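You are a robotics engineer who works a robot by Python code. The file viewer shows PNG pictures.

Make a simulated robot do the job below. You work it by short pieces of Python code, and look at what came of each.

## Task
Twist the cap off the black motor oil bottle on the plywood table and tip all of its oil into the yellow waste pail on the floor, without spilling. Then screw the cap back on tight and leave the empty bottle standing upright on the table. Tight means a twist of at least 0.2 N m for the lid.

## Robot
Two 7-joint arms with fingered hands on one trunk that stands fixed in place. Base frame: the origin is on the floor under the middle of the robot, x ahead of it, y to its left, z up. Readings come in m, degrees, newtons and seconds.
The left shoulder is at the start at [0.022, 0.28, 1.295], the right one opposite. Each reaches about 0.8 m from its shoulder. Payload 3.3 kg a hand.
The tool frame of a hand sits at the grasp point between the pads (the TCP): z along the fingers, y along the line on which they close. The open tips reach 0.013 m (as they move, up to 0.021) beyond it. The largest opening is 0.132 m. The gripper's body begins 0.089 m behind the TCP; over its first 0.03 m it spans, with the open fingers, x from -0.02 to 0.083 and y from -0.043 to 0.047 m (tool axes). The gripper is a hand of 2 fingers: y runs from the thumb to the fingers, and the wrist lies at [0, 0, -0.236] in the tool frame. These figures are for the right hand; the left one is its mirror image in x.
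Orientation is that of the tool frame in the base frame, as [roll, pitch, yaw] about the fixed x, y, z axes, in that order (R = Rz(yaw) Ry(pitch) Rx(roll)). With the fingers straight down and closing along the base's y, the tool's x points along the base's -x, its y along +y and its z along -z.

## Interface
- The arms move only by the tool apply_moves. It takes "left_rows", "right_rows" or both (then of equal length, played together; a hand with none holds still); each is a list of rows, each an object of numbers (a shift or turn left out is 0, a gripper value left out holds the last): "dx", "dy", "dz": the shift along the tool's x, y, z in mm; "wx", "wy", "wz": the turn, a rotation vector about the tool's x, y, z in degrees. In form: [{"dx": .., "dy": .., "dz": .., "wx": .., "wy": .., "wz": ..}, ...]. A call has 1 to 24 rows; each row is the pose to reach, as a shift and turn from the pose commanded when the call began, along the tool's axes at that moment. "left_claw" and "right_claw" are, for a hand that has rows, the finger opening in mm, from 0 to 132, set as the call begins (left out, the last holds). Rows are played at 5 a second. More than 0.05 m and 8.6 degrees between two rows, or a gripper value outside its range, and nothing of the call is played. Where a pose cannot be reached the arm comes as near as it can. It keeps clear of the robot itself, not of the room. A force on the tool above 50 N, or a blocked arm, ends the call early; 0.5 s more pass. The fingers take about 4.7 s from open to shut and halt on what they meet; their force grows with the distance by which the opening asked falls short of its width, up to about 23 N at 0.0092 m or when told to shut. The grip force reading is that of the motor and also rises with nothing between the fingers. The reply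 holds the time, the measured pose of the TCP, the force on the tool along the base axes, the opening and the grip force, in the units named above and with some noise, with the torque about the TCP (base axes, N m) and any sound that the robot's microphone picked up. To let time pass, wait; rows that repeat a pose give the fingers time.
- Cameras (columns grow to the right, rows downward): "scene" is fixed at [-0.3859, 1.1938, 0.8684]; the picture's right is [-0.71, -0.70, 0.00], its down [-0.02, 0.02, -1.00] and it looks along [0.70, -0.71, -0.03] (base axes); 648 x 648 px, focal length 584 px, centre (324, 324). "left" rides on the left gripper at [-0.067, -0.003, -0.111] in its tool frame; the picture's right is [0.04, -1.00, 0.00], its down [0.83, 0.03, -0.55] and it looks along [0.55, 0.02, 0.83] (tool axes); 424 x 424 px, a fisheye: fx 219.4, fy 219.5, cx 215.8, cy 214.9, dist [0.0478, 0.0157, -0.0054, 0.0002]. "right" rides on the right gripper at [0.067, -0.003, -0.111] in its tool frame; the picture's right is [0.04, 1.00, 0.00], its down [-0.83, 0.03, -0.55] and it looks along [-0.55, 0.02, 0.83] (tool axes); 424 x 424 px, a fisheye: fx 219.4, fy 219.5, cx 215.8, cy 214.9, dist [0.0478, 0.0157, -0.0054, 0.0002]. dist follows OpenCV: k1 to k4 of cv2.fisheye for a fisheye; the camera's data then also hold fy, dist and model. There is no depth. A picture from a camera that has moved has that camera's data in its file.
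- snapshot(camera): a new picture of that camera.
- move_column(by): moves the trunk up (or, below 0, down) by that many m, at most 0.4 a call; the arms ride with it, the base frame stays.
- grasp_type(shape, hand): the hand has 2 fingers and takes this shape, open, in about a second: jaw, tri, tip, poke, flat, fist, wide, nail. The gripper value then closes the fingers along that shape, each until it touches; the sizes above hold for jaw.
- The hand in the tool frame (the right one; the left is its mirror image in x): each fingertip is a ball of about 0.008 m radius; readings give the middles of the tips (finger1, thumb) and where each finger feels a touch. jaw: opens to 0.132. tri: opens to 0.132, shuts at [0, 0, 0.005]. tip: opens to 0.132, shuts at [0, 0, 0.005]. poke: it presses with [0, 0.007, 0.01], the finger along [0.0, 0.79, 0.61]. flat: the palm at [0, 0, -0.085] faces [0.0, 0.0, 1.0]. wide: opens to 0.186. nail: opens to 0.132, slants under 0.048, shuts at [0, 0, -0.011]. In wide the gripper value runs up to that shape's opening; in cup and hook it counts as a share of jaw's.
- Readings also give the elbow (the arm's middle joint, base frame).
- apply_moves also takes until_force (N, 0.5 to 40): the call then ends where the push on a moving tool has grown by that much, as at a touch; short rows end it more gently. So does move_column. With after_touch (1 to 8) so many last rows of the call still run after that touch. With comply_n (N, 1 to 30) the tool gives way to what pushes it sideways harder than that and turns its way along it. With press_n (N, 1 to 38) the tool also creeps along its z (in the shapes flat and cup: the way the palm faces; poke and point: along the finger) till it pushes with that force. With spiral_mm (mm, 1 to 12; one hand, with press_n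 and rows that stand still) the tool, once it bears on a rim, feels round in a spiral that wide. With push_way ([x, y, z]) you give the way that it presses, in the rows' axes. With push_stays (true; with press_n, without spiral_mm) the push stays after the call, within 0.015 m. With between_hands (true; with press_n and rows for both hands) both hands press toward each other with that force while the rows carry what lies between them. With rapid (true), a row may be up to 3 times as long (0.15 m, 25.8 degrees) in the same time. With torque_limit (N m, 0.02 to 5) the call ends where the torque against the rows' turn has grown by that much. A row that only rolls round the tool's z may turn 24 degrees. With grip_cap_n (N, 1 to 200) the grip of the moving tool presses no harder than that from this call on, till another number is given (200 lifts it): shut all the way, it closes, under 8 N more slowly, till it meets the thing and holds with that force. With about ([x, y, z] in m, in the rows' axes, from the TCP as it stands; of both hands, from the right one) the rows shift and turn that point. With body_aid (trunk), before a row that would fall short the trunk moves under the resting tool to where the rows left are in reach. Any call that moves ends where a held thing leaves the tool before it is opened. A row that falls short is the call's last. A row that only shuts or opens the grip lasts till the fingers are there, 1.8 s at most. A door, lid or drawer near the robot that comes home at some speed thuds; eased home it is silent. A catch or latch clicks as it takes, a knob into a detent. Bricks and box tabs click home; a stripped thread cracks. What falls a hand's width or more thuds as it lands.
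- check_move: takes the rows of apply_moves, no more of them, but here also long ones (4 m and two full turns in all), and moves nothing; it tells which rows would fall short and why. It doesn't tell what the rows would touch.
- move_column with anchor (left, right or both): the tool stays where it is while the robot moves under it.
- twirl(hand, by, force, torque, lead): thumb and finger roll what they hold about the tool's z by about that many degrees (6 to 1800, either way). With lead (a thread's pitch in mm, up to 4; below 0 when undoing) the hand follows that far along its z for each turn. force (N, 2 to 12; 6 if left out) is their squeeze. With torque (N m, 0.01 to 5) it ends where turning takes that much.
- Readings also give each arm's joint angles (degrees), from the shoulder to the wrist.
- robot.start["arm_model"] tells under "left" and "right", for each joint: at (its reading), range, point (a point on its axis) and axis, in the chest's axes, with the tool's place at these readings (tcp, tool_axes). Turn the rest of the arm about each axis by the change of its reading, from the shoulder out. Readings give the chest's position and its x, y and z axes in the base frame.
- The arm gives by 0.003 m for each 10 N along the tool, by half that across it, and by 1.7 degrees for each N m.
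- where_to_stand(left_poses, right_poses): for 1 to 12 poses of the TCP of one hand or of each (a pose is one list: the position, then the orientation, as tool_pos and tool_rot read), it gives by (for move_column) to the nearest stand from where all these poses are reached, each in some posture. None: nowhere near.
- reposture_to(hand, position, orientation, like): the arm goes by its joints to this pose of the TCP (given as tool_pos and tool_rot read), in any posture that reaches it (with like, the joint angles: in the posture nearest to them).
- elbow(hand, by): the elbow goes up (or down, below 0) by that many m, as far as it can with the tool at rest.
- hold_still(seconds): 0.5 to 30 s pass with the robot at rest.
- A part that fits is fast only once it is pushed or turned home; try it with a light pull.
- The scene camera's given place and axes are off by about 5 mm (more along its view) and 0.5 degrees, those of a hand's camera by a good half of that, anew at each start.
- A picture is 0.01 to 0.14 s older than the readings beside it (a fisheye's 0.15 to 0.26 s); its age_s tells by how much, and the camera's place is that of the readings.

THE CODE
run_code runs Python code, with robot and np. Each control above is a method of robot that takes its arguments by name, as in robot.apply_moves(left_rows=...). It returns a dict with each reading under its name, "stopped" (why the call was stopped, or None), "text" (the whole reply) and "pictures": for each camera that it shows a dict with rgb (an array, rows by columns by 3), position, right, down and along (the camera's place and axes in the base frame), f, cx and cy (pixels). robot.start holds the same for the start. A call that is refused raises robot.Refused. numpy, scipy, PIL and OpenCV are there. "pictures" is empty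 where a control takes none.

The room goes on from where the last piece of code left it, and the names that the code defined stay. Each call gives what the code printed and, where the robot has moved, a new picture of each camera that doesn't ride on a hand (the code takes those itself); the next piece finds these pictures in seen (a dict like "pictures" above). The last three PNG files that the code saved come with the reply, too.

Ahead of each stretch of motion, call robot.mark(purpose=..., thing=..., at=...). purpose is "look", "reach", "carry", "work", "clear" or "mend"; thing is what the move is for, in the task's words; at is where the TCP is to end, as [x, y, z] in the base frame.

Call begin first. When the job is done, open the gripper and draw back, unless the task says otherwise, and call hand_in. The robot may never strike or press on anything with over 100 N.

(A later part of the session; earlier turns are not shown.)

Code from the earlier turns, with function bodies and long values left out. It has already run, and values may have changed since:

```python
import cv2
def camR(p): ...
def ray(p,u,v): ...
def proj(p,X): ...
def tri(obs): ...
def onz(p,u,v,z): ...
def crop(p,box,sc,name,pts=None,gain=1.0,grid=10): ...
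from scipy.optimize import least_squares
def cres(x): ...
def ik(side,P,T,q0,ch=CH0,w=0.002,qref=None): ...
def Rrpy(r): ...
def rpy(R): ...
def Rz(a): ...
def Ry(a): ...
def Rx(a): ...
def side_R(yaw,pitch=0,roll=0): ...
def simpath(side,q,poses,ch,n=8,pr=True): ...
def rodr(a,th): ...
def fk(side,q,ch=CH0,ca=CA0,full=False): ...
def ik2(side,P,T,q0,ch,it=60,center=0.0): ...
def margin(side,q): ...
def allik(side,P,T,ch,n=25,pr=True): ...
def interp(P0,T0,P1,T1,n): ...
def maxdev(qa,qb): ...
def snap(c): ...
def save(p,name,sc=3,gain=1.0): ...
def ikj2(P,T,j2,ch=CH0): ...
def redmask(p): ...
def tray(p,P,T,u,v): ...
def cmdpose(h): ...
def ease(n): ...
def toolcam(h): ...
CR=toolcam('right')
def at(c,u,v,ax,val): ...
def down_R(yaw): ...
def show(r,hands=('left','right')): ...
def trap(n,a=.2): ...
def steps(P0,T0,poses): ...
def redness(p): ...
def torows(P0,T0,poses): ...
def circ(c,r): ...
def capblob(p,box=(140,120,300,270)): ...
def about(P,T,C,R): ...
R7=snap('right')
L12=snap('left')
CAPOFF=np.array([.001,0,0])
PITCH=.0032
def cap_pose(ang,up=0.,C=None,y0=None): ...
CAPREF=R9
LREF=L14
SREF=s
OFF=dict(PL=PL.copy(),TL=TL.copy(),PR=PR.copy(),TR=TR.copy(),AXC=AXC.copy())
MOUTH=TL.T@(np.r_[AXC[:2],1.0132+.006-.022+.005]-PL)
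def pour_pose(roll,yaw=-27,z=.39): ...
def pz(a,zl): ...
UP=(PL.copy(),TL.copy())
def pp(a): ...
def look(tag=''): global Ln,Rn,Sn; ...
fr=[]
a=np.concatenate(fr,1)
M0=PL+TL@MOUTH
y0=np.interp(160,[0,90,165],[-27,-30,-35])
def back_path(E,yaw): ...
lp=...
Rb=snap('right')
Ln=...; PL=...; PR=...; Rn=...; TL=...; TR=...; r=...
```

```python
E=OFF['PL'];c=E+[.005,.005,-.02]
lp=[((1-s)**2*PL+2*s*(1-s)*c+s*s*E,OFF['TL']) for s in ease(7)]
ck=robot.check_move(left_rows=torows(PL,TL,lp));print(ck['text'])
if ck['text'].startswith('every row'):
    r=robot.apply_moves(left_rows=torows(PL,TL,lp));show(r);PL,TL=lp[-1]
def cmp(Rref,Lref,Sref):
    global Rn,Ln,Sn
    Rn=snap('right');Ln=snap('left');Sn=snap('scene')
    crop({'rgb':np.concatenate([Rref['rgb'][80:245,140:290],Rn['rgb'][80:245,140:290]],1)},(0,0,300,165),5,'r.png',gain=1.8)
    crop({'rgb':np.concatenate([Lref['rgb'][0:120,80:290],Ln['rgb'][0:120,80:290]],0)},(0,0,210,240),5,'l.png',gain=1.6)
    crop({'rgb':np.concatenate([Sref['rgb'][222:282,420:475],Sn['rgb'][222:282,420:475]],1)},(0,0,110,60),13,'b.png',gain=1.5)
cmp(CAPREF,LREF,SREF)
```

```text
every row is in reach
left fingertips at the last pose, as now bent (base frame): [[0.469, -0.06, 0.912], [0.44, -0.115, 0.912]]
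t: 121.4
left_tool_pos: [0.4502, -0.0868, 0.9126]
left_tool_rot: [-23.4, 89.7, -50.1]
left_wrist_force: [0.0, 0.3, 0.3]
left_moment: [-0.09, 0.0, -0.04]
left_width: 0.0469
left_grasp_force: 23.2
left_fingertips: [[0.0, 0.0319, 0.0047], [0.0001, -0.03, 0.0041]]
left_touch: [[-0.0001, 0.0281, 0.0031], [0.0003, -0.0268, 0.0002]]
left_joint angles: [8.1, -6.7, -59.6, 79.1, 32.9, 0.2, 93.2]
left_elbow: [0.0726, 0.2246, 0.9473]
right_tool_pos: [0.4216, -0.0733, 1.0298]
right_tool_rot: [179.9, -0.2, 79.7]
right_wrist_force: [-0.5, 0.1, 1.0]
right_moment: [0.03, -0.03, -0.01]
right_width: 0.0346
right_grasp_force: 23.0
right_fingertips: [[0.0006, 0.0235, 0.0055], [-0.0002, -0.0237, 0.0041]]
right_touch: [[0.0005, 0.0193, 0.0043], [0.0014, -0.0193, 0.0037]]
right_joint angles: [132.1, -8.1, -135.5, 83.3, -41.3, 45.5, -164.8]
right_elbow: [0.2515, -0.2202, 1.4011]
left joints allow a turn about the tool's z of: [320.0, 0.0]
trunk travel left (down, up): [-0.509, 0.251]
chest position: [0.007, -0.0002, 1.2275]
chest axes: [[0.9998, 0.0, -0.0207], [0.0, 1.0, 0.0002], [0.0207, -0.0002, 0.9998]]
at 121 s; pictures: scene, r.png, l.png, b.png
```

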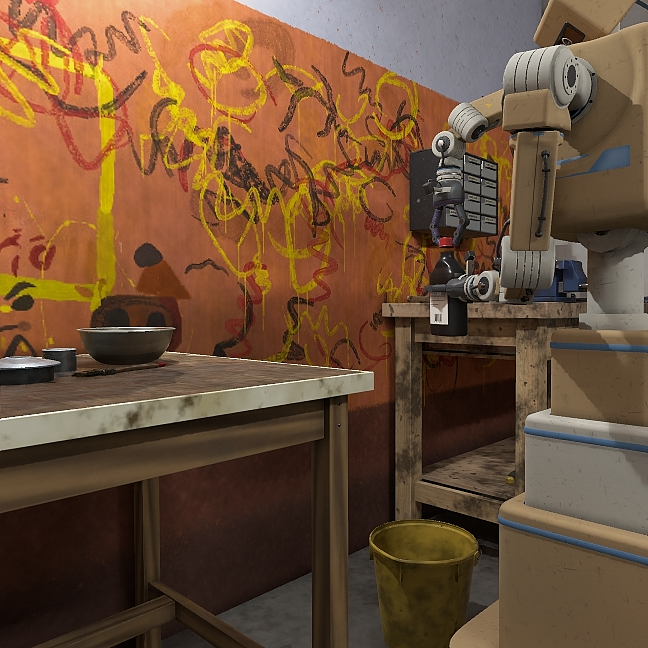

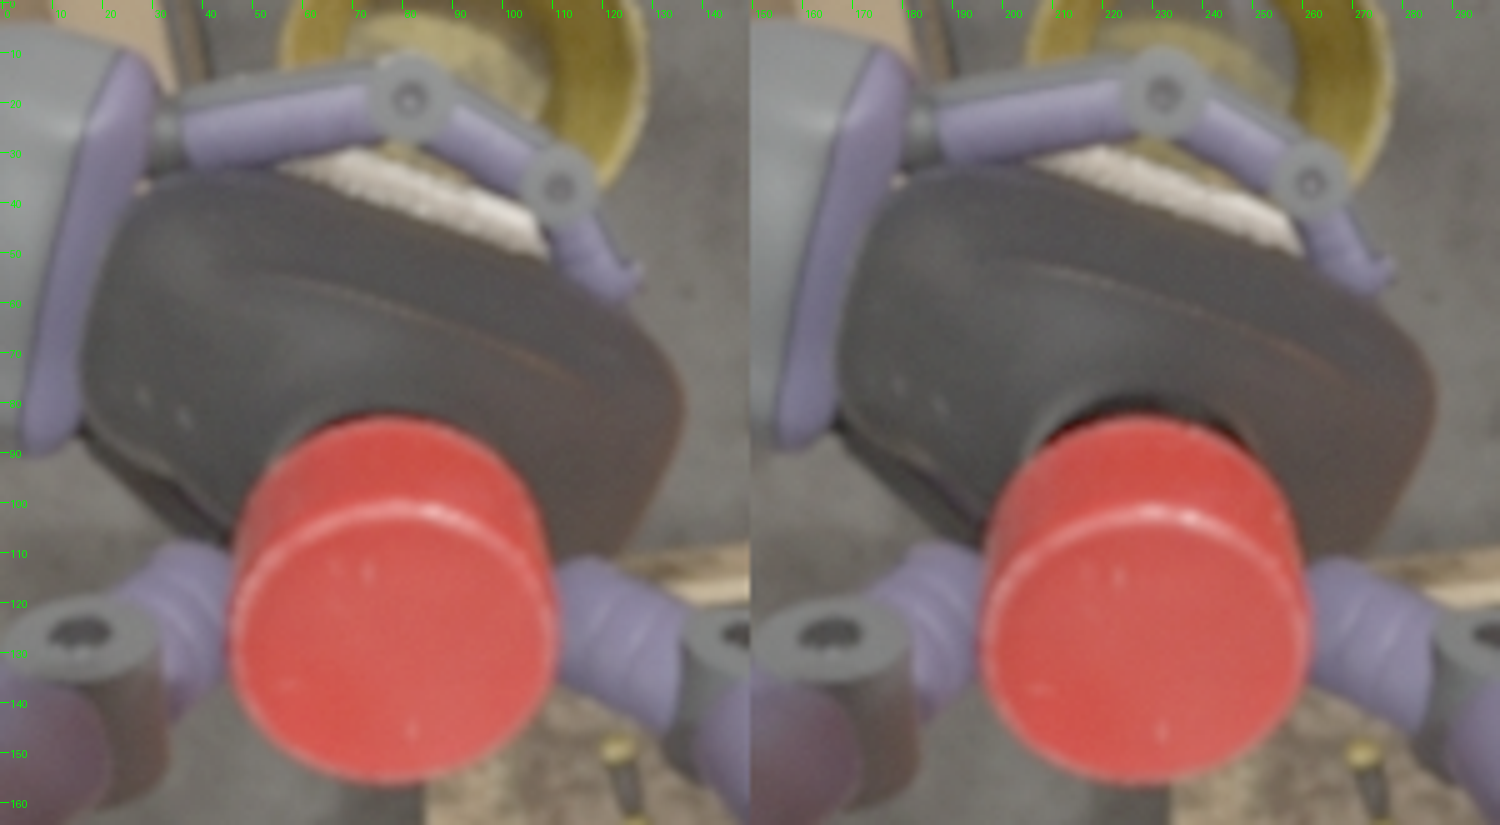

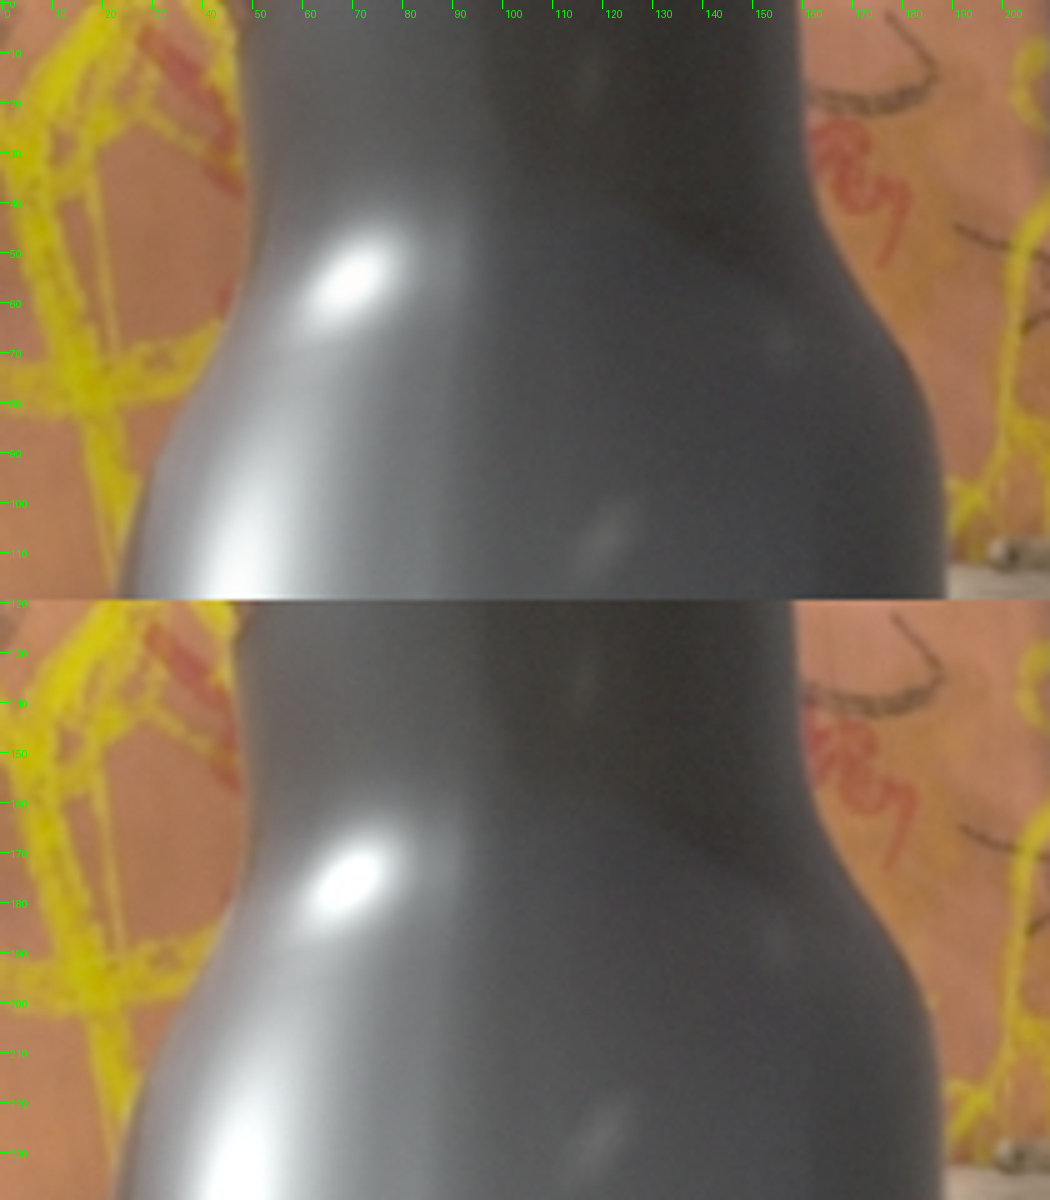

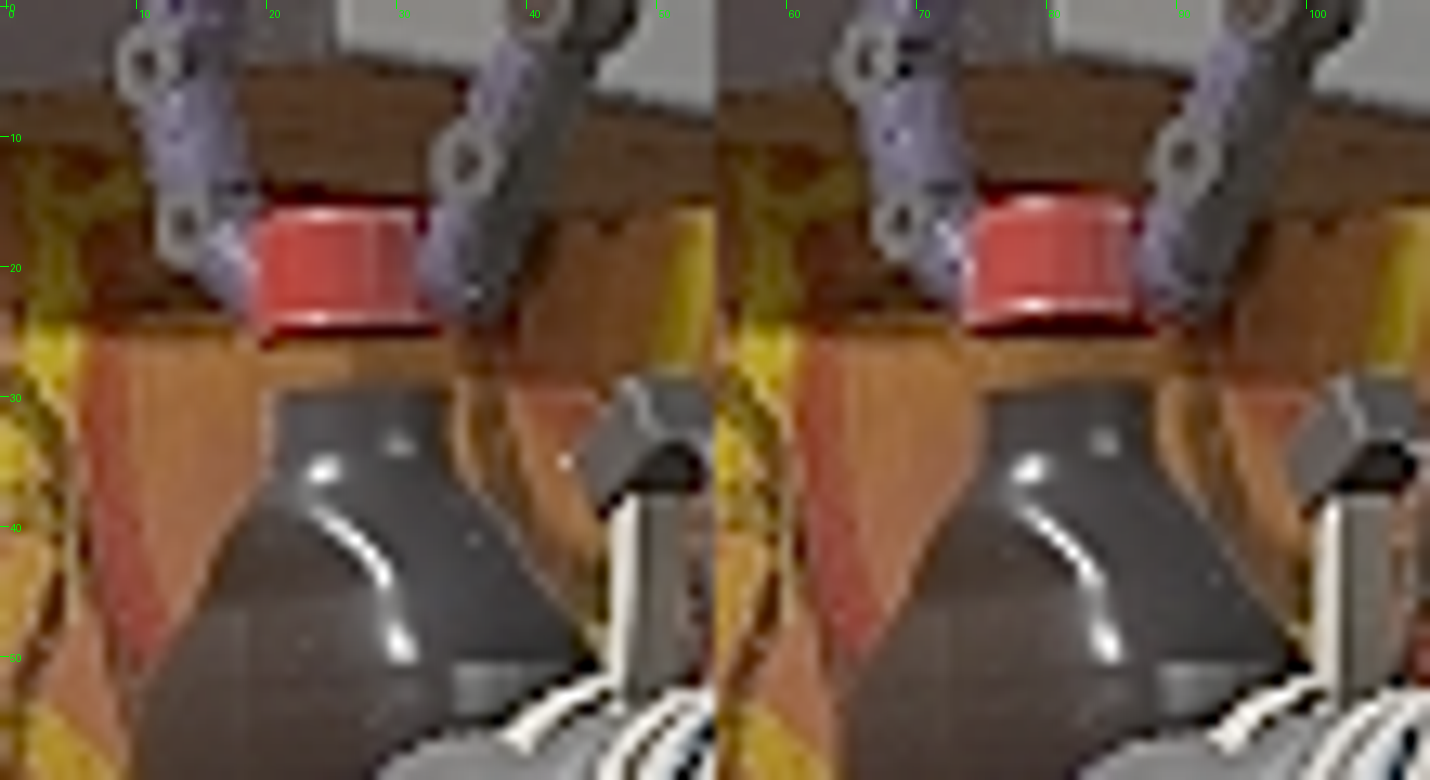

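```python
# mouth radius from the earlier full view
def darkedge(p,c,angs,r0,r1):
    g=cv2.GaussianBlur(p['rgb'].astype(np.float32).mean(2),(0,0),.6);out=[]
    from scipy.ndimage import map_coordinates
    for t in angs:
        rr=np.arange(r0,r1,.1);u=c[0]+rr*np.cos(t);v=c[1]+rr*np.sin(t);val=map_coordinates(g,[v,u],order=3)
        k=np.argmax(np.gradient(val));out.append((u[k],v[k]))
    return np.array(out)
def fitc(P):
    A=np.c_[2*P[:,:2],np.ones(len(P))];x=np.linalg.lstsq(A,(P[:,:2]**2).sum(1),rcond=None)[0];return x[:2],np.sqrt(x[2]+x[0]**2+x[1]**2)
e=darkedge(Rb,(294.5,82.5),np.linspace(0,2*np.pi,30),18,27)
P=np.array([onz(CR,u,v,.0455) for u,v in e]);print('mouth',fitc(P));rm=fitc(P)[1]
th=np.linspace(0,2*np.pi,60)
def circ(c,r): return np.c_[c[0]+r*np.cos(th),c[1]+r*np.sin(th),c[2]+0*th]
Rav=dict(Rn);Rav['rgb']=np.mean([snap('right')['rgb'] for i in range(4)],0)
e=darkedge(Rav,(218,181),np.radians(np.linspace(-135,-45,12)),20.5,27);print(e)
P=np.array([onz(CR,u,v,.0265) for u,v in e])
s=least_squares(lambda c:np.linalg.norm(P[:,:2]-c,axis=1)-rm,[0,0]);print('mouth centre',s.x,s.fun)
red={'rgb':np.repeat((-(Rav['rgb'][...,0]-Rav['rgb'][...,1]))[...,None],3,2)}
e2=darkedge(red,(218,190),np.radians(np.linspace(-160,-20,16)),20,36);P2=np.array([onz(CR,u,v,.0155) for u,v in e2]);print('cap bottom',fitc(P2),least_squares(lambda c:np.linalg.norm(P2[:,:2]-c,axis=1)-.0192,[0,0]).x)
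e3=darkedge(red,(218,208),np.radians(np.linspace(0,180,16)),22,40);P3=np.array([onz(CR,u,v,-.0055) for u,v in e3]);print('cap top',fitc(P3),least_squares(lambda c:np.linalg.norm(P3[:,:2]-c,axis=1)-.0188,[0,0]).x)
crop(Rav,(170,140,270,245),10,'a.png',gain=1.8,pts=np.r_[proj(CR,circ([*s.x,.0265],rm)),e2,e3])
```

```text
mouth (array([0.0731, 0.051 ]), np.float64(0.016424666165952118))
[[201.3123 164.3123]
 [204.0368 162.3474]
 [206.8814 160.6378]
 [209.8924 159.2628]
 [213.0897 158.4279]
 [216.3735 158.2581]
 [219.6265 158.2581]
 [222.889  158.5256]
 [226.3871 158.5132]
 [229.2624 160.3745]
 [232.4426 161.707 ]
 [235.0413 163.9587]]
mouth centre [0.004  0.0014] [ 0.0001  0.      0.      0.0001  0.     -0.0002 -0.0002 -0.0002  0.0004 -0.0001  0.0001 -0.    ]
cap bottom (array([0.0003, 0.001 ]), np.float64(0.020156155750598596)) [0.0015 0.0009]
cap top (array([0.0005, 0.0011]), np.float64(0.018973016171359977)) [0.0003 0.0011]
at 121 s; pictures: a.png
```

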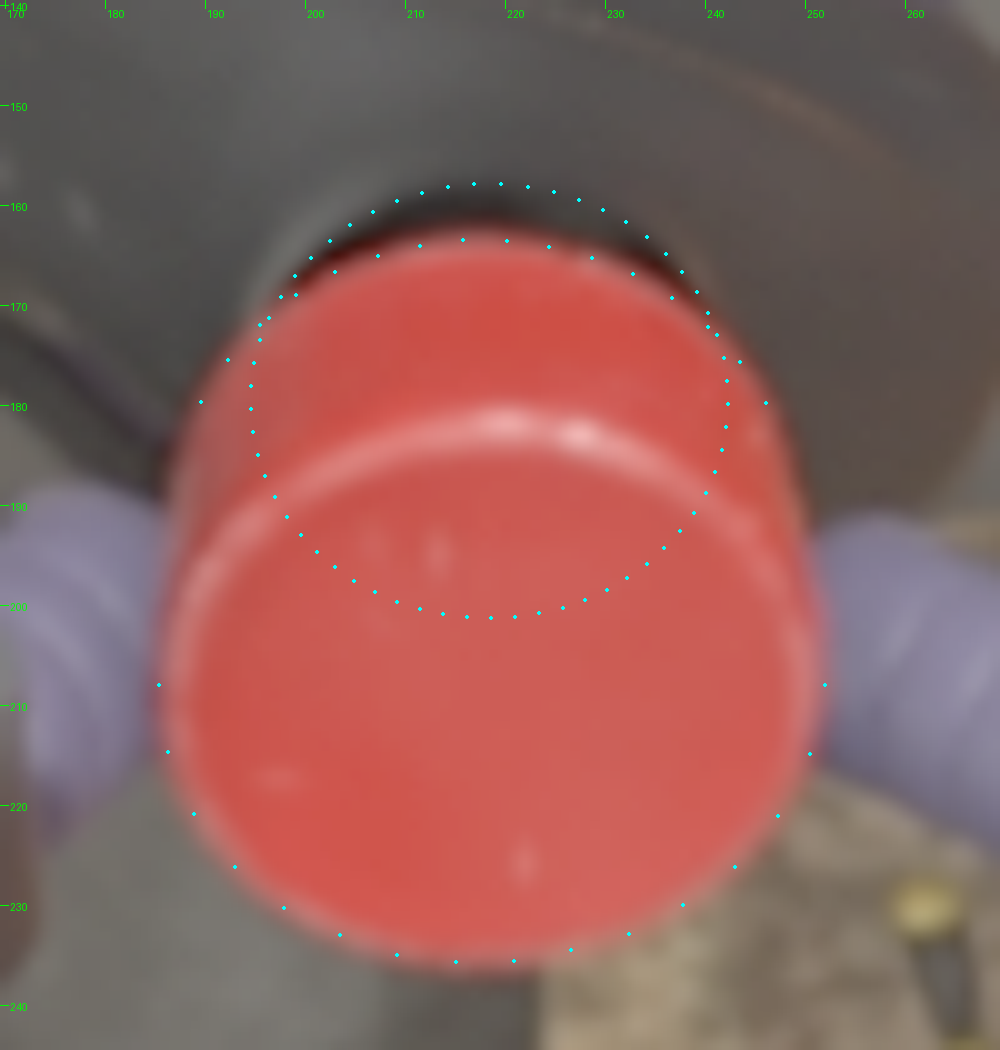

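```python
D=TR@np.array([.0022,.0006,0])
robot.mark(purpose='carry',thing='cap onto the neck of the motor oil bottle',at=list(map(float,PR+D+[0,0,-.013])))
rp=[(PR+D*min(1,d/5)+[0,0,-d/1000],TR) for d in(2.5,5,7.5,9,10,11,12,13,14,15,16,17)]
r=robot.apply_moves(right_rows=torows(PR,TR,rp),until_force=2.5);show(r)
if r['stopped']: PR,TR=cmdpose('right')
else: PR,TR=rp[-1]
print(PR)
cmp(R7,L12,SREF)
```

```text
t: 124.4
left_tool_pos: [0.4502, -0.0864, 0.9127]
left_tool_rot: [-112.6, 89.8, -139.6]
left_wrist_force: [0.7, -1.0, -0.6]
left_moment: [-0.06, -0.01, -0.02]
left_width: 0.0469
left_grasp_force: 23.2
left_fingertips: [[0.0, 0.0319, 0.0047], [0.0001, -0.03, 0.0041]]
left_touch: [[0.0, 0.028, 0.0026], [0.0009, -0.0261, 0.0005]]
left_joint angles: [8.0, -6.5, -59.6, 79.7, 32.8, -0.4, 93.1]
left_elbow: [0.0755, 0.2207, 0.9442]
right_tool_pos: [0.4224, -0.0698, 1.0165]
right_tool_rot: [179.9, -0.2, 79.7]
right_wrist_force: [-0.9, 0.8, 1.5]
right_moment: [-0.03, -0.02, -0.04]
right_width: 0.0347
right_grasp_force: 23.5
right_fingertips: [[-0.0002, 0.0245, 0.0042], [-0.0002, -0.0237, 0.0041]]
right_touch: [[0.0013, 0.0199, 0.0043], [0.0011, -0.0191, 0.004]]
right_joint angles: [130.2, -8.7, -135.8, 83.1, -40.8, 43.7, -164.3]
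right_elbow: [0.256, -0.2148, 1.3934]
right joints allow a turn about the tool's z of: [360.0, -10.0]
trunk travel left (down, up): [-0.51, 0.251]
chest position: [0.007, -0.0001, 1.2275]
chest axes: [[0.9998, 0.0, -0.0208], [0.0, 1.0, 0.0001], [0.0208, -0.0001, 0.9998]]
stopped in row 12 (right hand): the force on the tool changed by as much as was asked; the commanded pose now lies on the row's line, as far along as the tool got
STOPPED stopped in row 12 (right hand): the force on the tool changed by as much as was asked; the commanded pose now lies on the row's line, as far along as the tool got
[ 0.4223 -0.0706  1.0149]
at 124 s; pictures: scene, r.png, l.png, b.png
```

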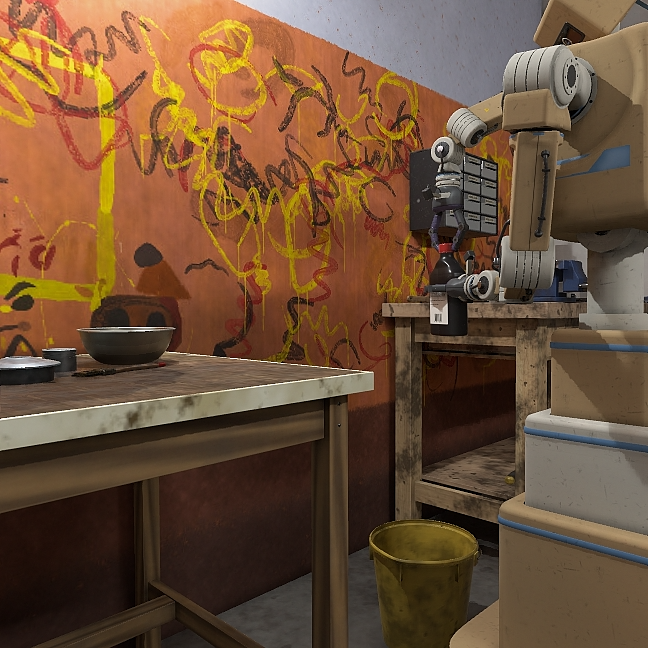

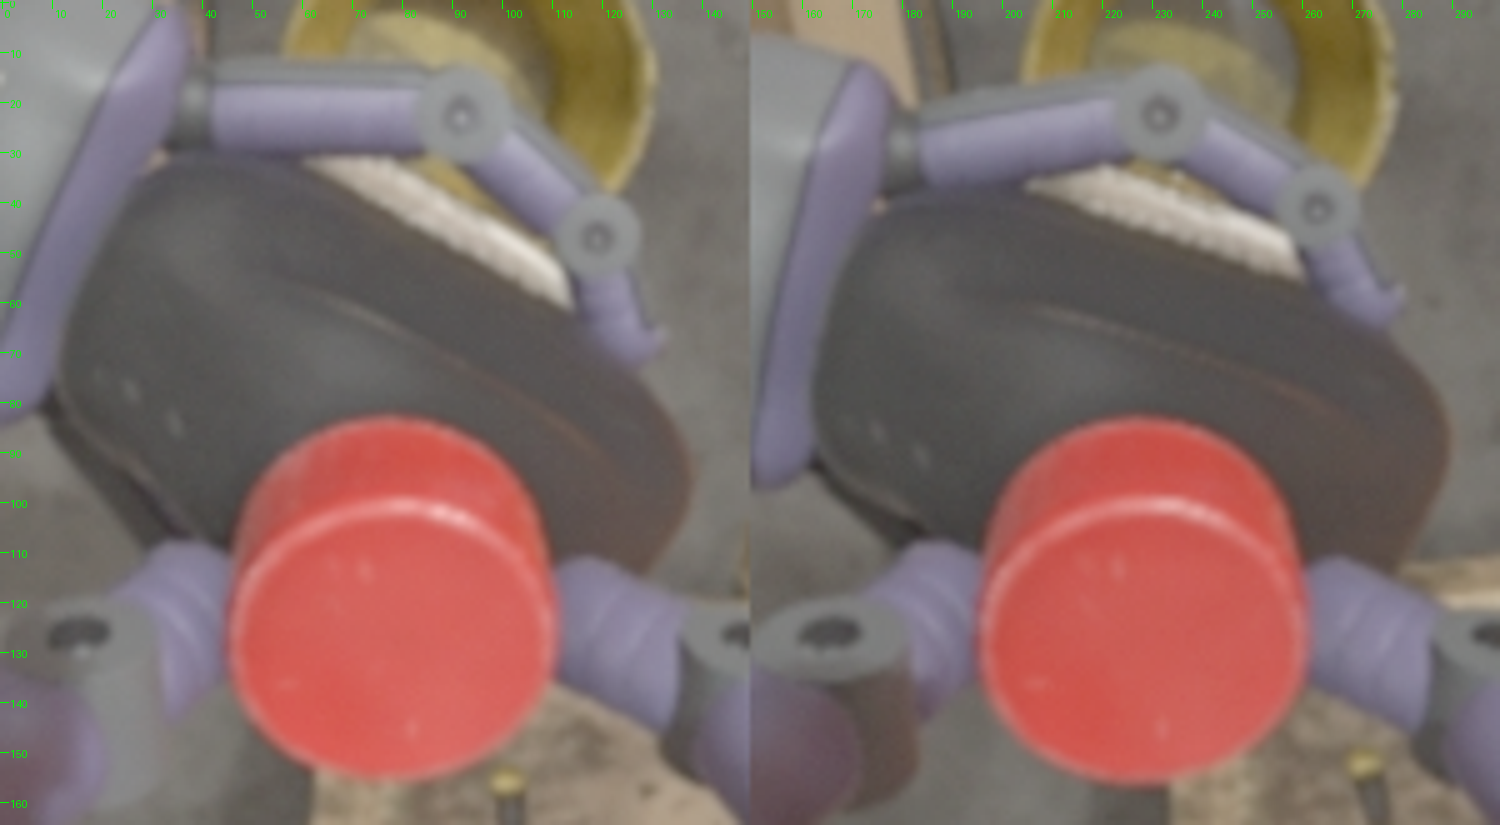

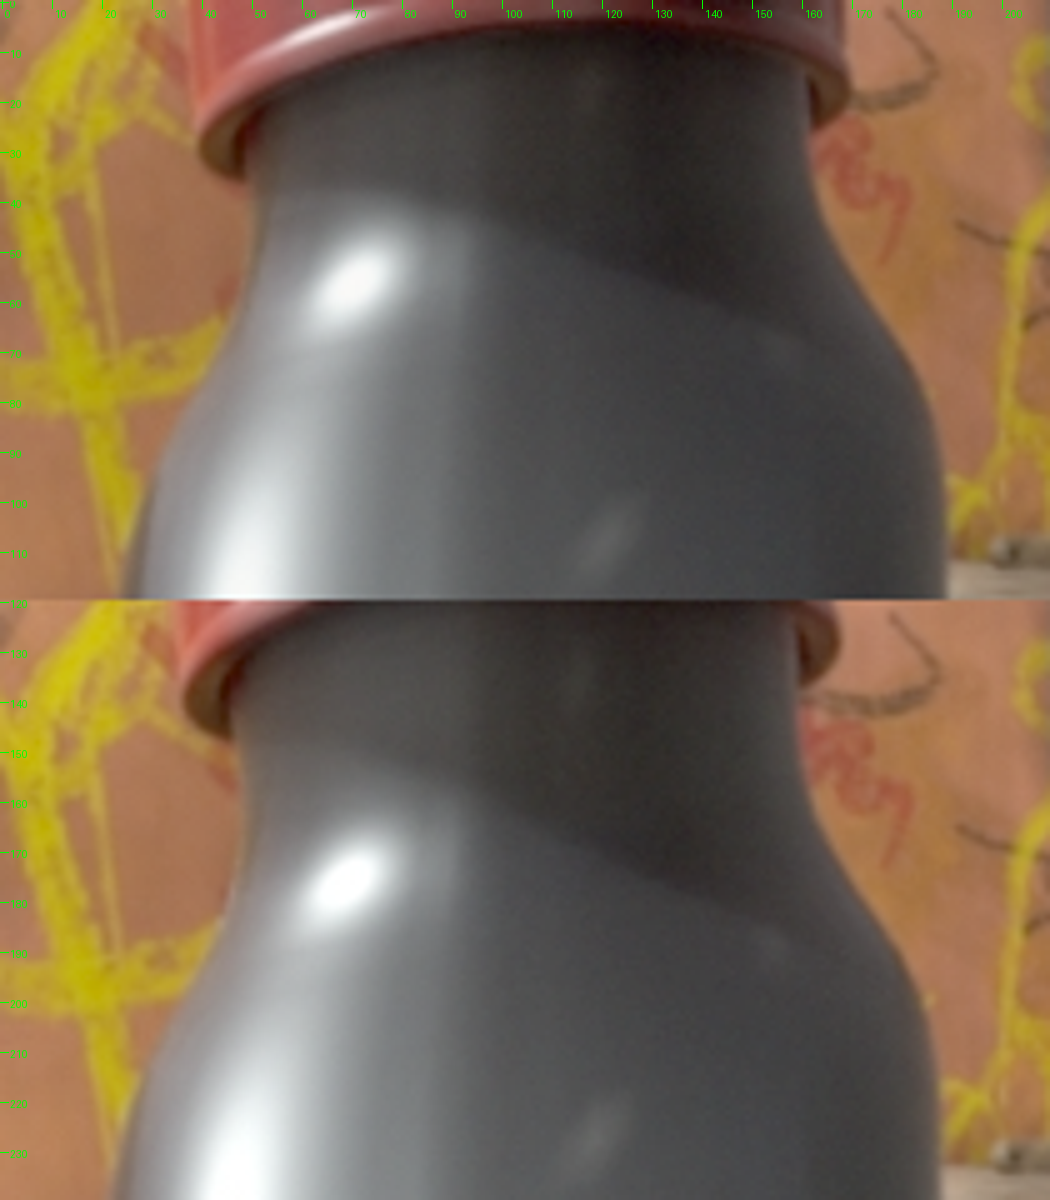

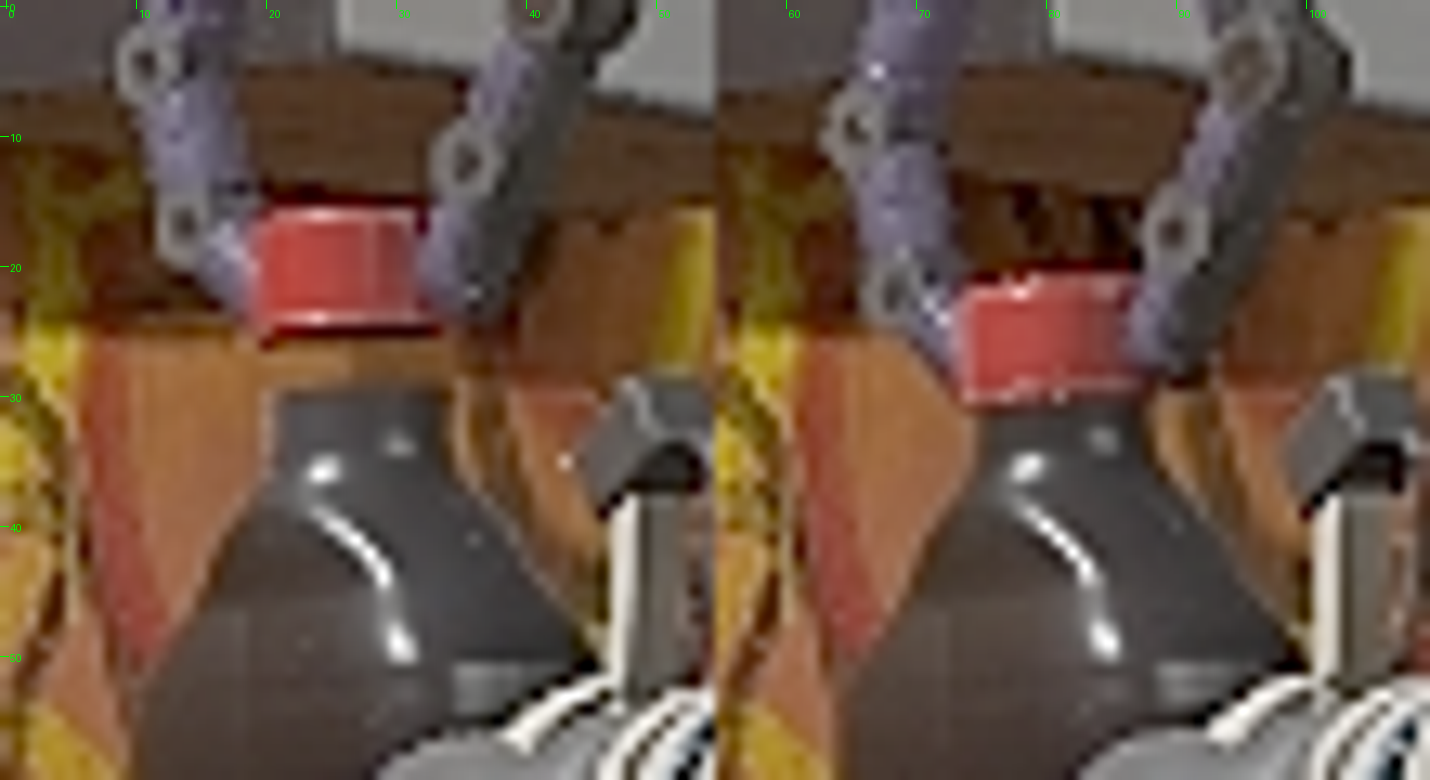

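```python
AXC=PR+TR@CAPOFF-[0,0,PITCH*350/360]
robot.mark(purpose='work',thing='screw the cap tight on the motor oil bottle',at=list(map(float,AXC)))
angs=350-240*trap(16,.15)
rp=[cap_pose(a,up=-.0007) for a in angs]
r=robot.apply_moves(right_rows=torows(PR,TR,rp),torque_limit=0.25);show(r)
if r['stopped']: PR,TR=cmdpose('right')
else: PR,TR=rp[-1];ANG=angs[-1]
cmp(R7,L12,SREF)
```

```text
t: 128.1
left_tool_pos: [0.4501, -0.0866, 0.9123]
left_tool_rot: [95.9, 89.7, 68.9]
left_wrist_force: [-0.4, -1.5, -0.8]
left_moment: [0.14, -0.12, 0.01]
left_width: 0.0469
left_grasp_force: 22.4
left_fingertips: [[0.0, 0.0319, 0.0047], [0.0008, -0.0303, 0.0044]]
left_touch: [[-0.0005, 0.0279, 0.0035], [-0.0003, -0.0276, 0.0]]
left_joint angles: [8.0, -6.5, -59.7, 79.4, 32.9, -0.2, 92.8]
left_elbow: [0.0755, 0.2207, 0.9442]
right_tool_pos: [0.4238, -0.0687, 1.0126]
right_tool_rot: [179.8, -0.1, -160.1]
right_wrist_force: [0.6, 2.2, 0.6]
right_moment: [0.01, 0.0, 0.04]
right_width: 0.0347
right_grasp_force: 23.1
right_fingertips: [[-0.0002, 0.0245, 0.0042], [-0.0002, -0.0237, 0.0041]]
right_touch: [[0.0014, 0.0192, 0.0037], [0.001, -0.019, 0.0037]]
right_joint angles: [118.8, -4.6, -116.8, 74.5, -69.1, 34.3, 59.1]
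right_elbow: [0.283, -0.2317, 1.3508]
right joints allow a turn about the tool's z of: [120.0, -250.0]
trunk travel left (down, up): [-0.51, 0.251]
chest position: [0.0073, -0.0002, 1.228]
chest axes: [[0.9998, 0.0, -0.0209], [0.0, 1.0, 0.0002], [0.0209, -0.0002, 0.9998]]
at 128 s; pictures: scene, r.png, l.png, b.png
```

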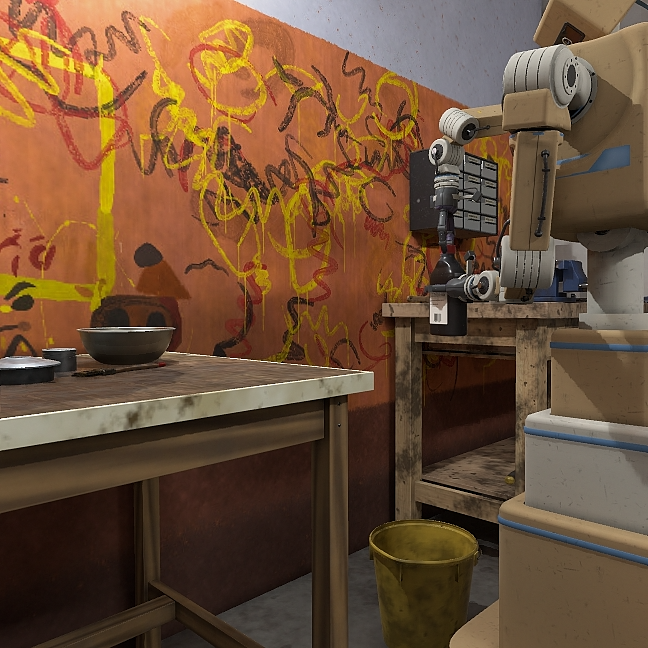

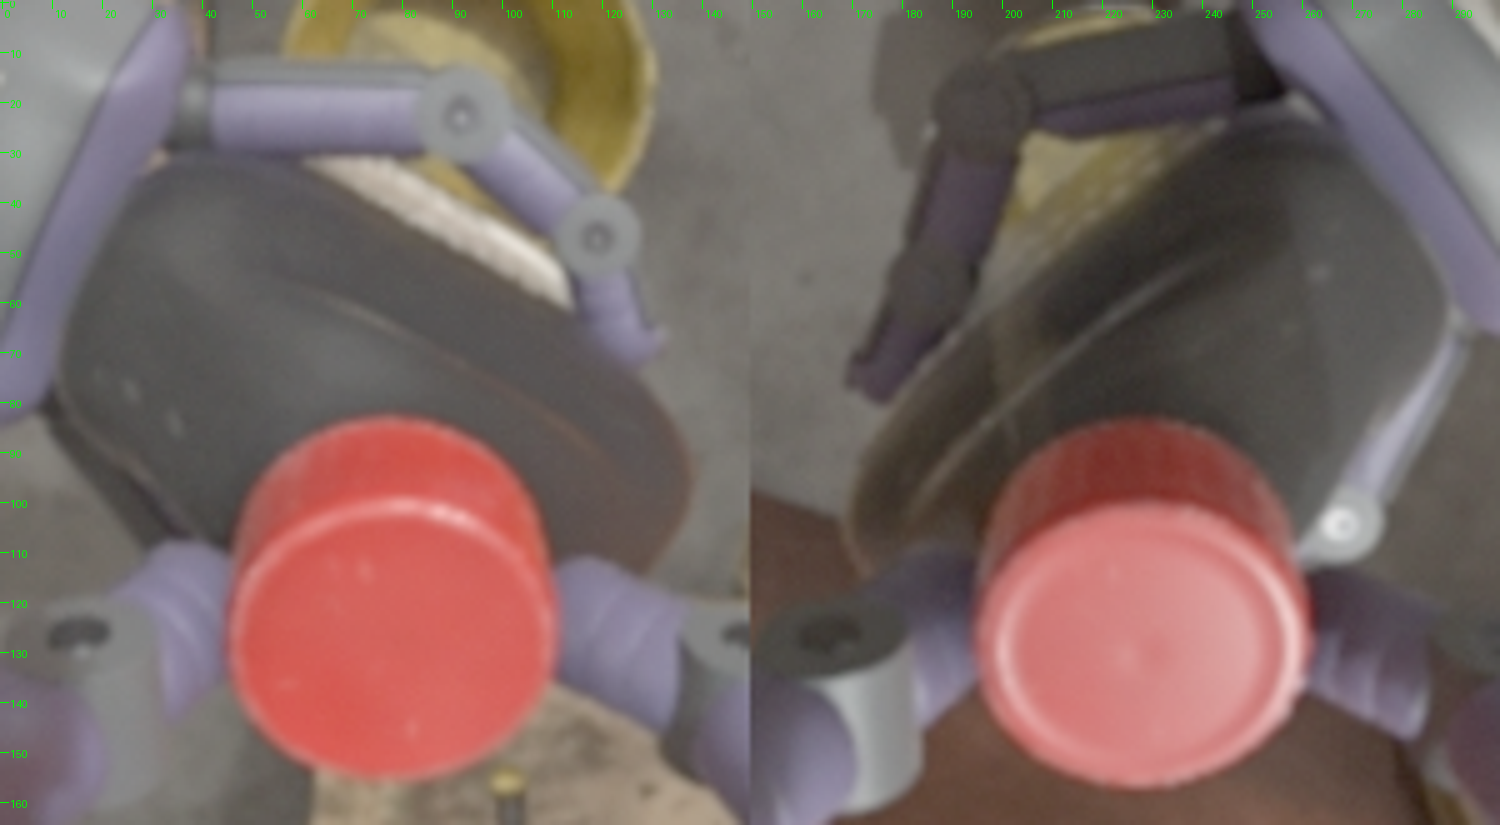

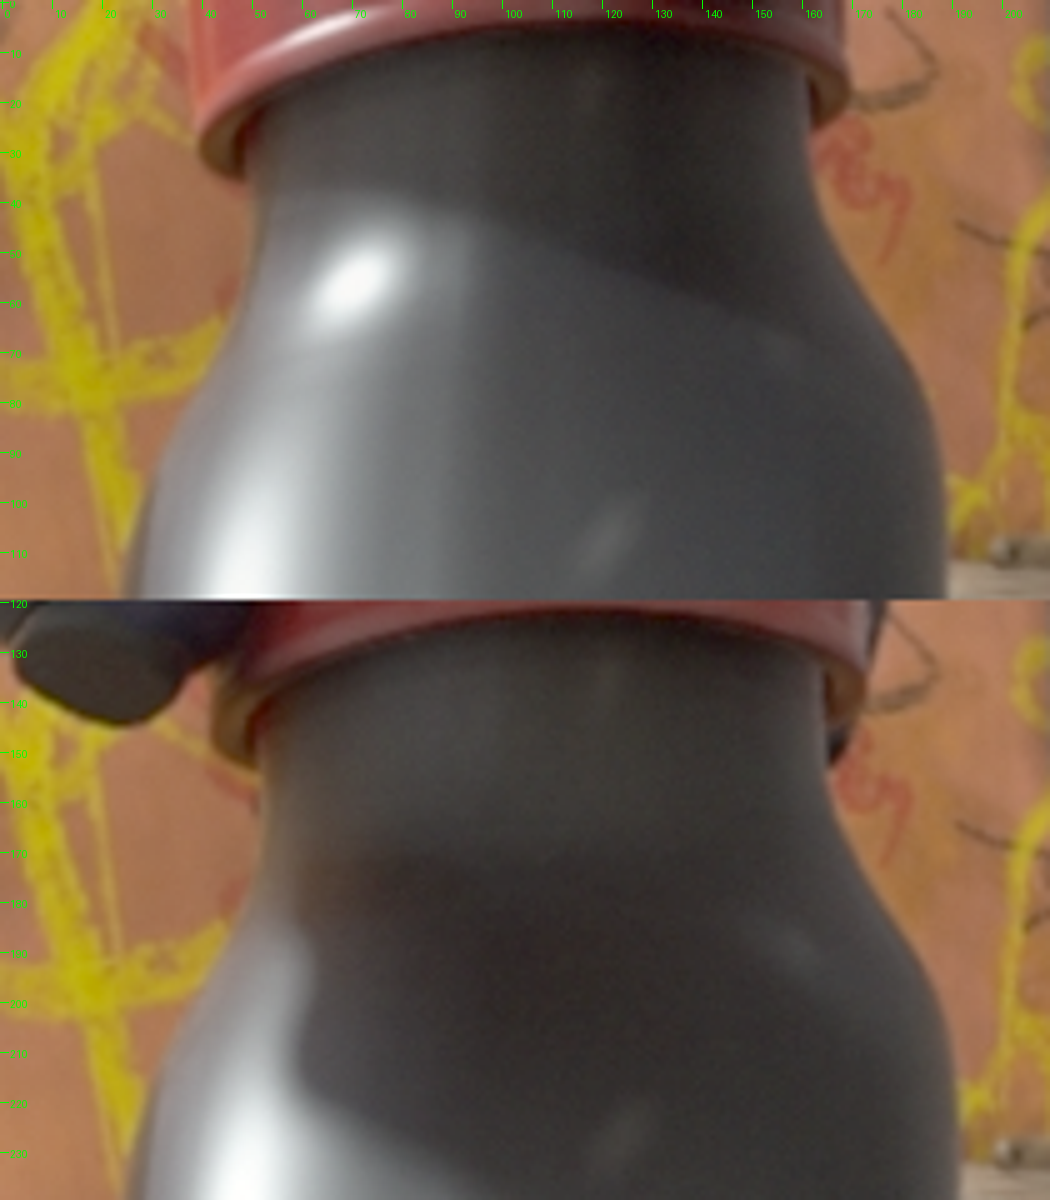

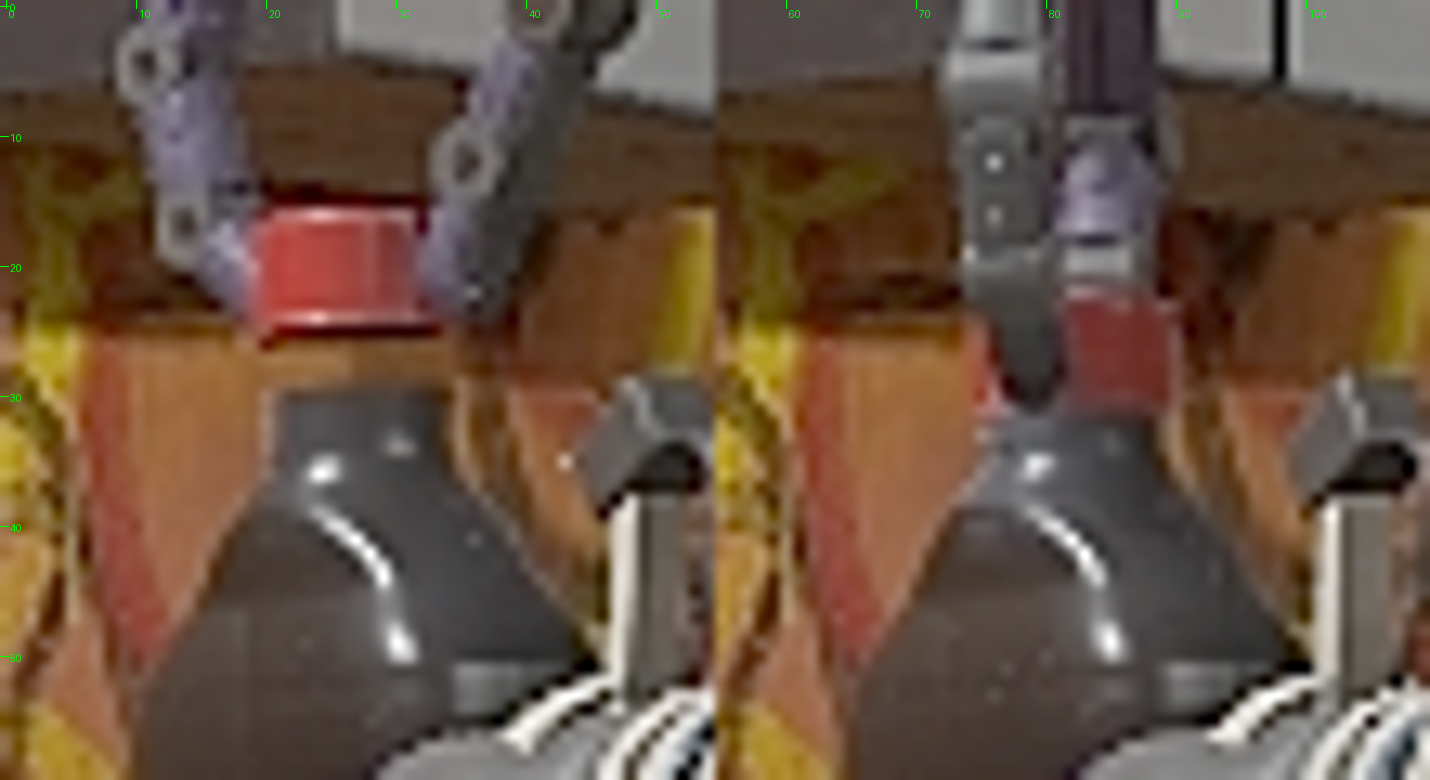

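```python
AXC=AXC+[.0002,.0006,0]
angs=np.linspace(ANG,-1,25)[1:]
rp=[cap_pose(a,up=-.0007) for a in angs]
r=robot.apply_moves(right_rows=torows(PR,TR,rp),torque_limit=0.3);show(r)
if r['stopped']:
    PR,TR=cmdpose('right');ANG=(rpy(TR)[2]-90+180)%360-180
else: PR,TR=rp[-1];ANG=angs[-1]
print(ANG,PR)
cmp(R7,L12,SREF)
```

```text
t: 130.8
left_tool_pos: [0.4502, -0.0859, 0.9109]
left_tool_rot: [59.2, 89.7, 31.4]
left_wrist_force: [-0.6, -1.0, -0.6]
left_moment: [0.03, -0.06, -0.16]
left_width: 0.0469
left_grasp_force: 22.3
left_fingertips: [[0.0, 0.0319, 0.0047], [0.0008, -0.0303, 0.0044]]
left_touch: [[0.0, 0.0285, 0.0031], [-0.0007, -0.027, 0.0003]]
left_joint angles: [8.3, -5.8, -59.8, 79.8, 32.0, -0.2, 93.3]
left_elbow: [0.0745, 0.2278, 0.9458]
right_tool_pos: [0.4243, -0.0684, 1.0112]
right_tool_rot: [-180.0, -0.1, 171.1]
right_wrist_force: [0.8, 0.2, -0.1]
right_moment: [-0.01, 0.02, 0.18]
right_width: 0.0347
right_grasp_force: 22.8
right_fingertips: [[-0.0002, 0.0245, 0.0042], [-0.0002, -0.0237, 0.0041]]
right_touch: [[0.0005, 0.0188, 0.0041], [0.0007, -0.0195, 0.0042]]
right_joint angles: [118.2, -4.5, -115.6, 74.2, -70.5, 33.4, 87.3]
right_elbow: [0.2852, -0.235, 1.3489]
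right joints allow a turn about the tool's z of: [90.0, -280.0]
trunk travel left (down, up): [-0.509, 0.252]
chest position: [0.0072, -0.0001, 1.2274]
chest axes: [[0.9998, 0.0, -0.021], [0.0, 1.0, 0.0001], [0.021, -0.0001, 0.9998]]
stopped in row 7 (right hand): the torque grew by the amount asked; the commanded pose is now the measured one
STOPPED stopped in row 7 (right hand): the torque grew by the amount asked; the commanded pose is now the measured one
80.79407818180368 [ 0.4237 -0.0699  1.0118]
at 131 s; pictures: scene, r.png, l.png, b.png
```

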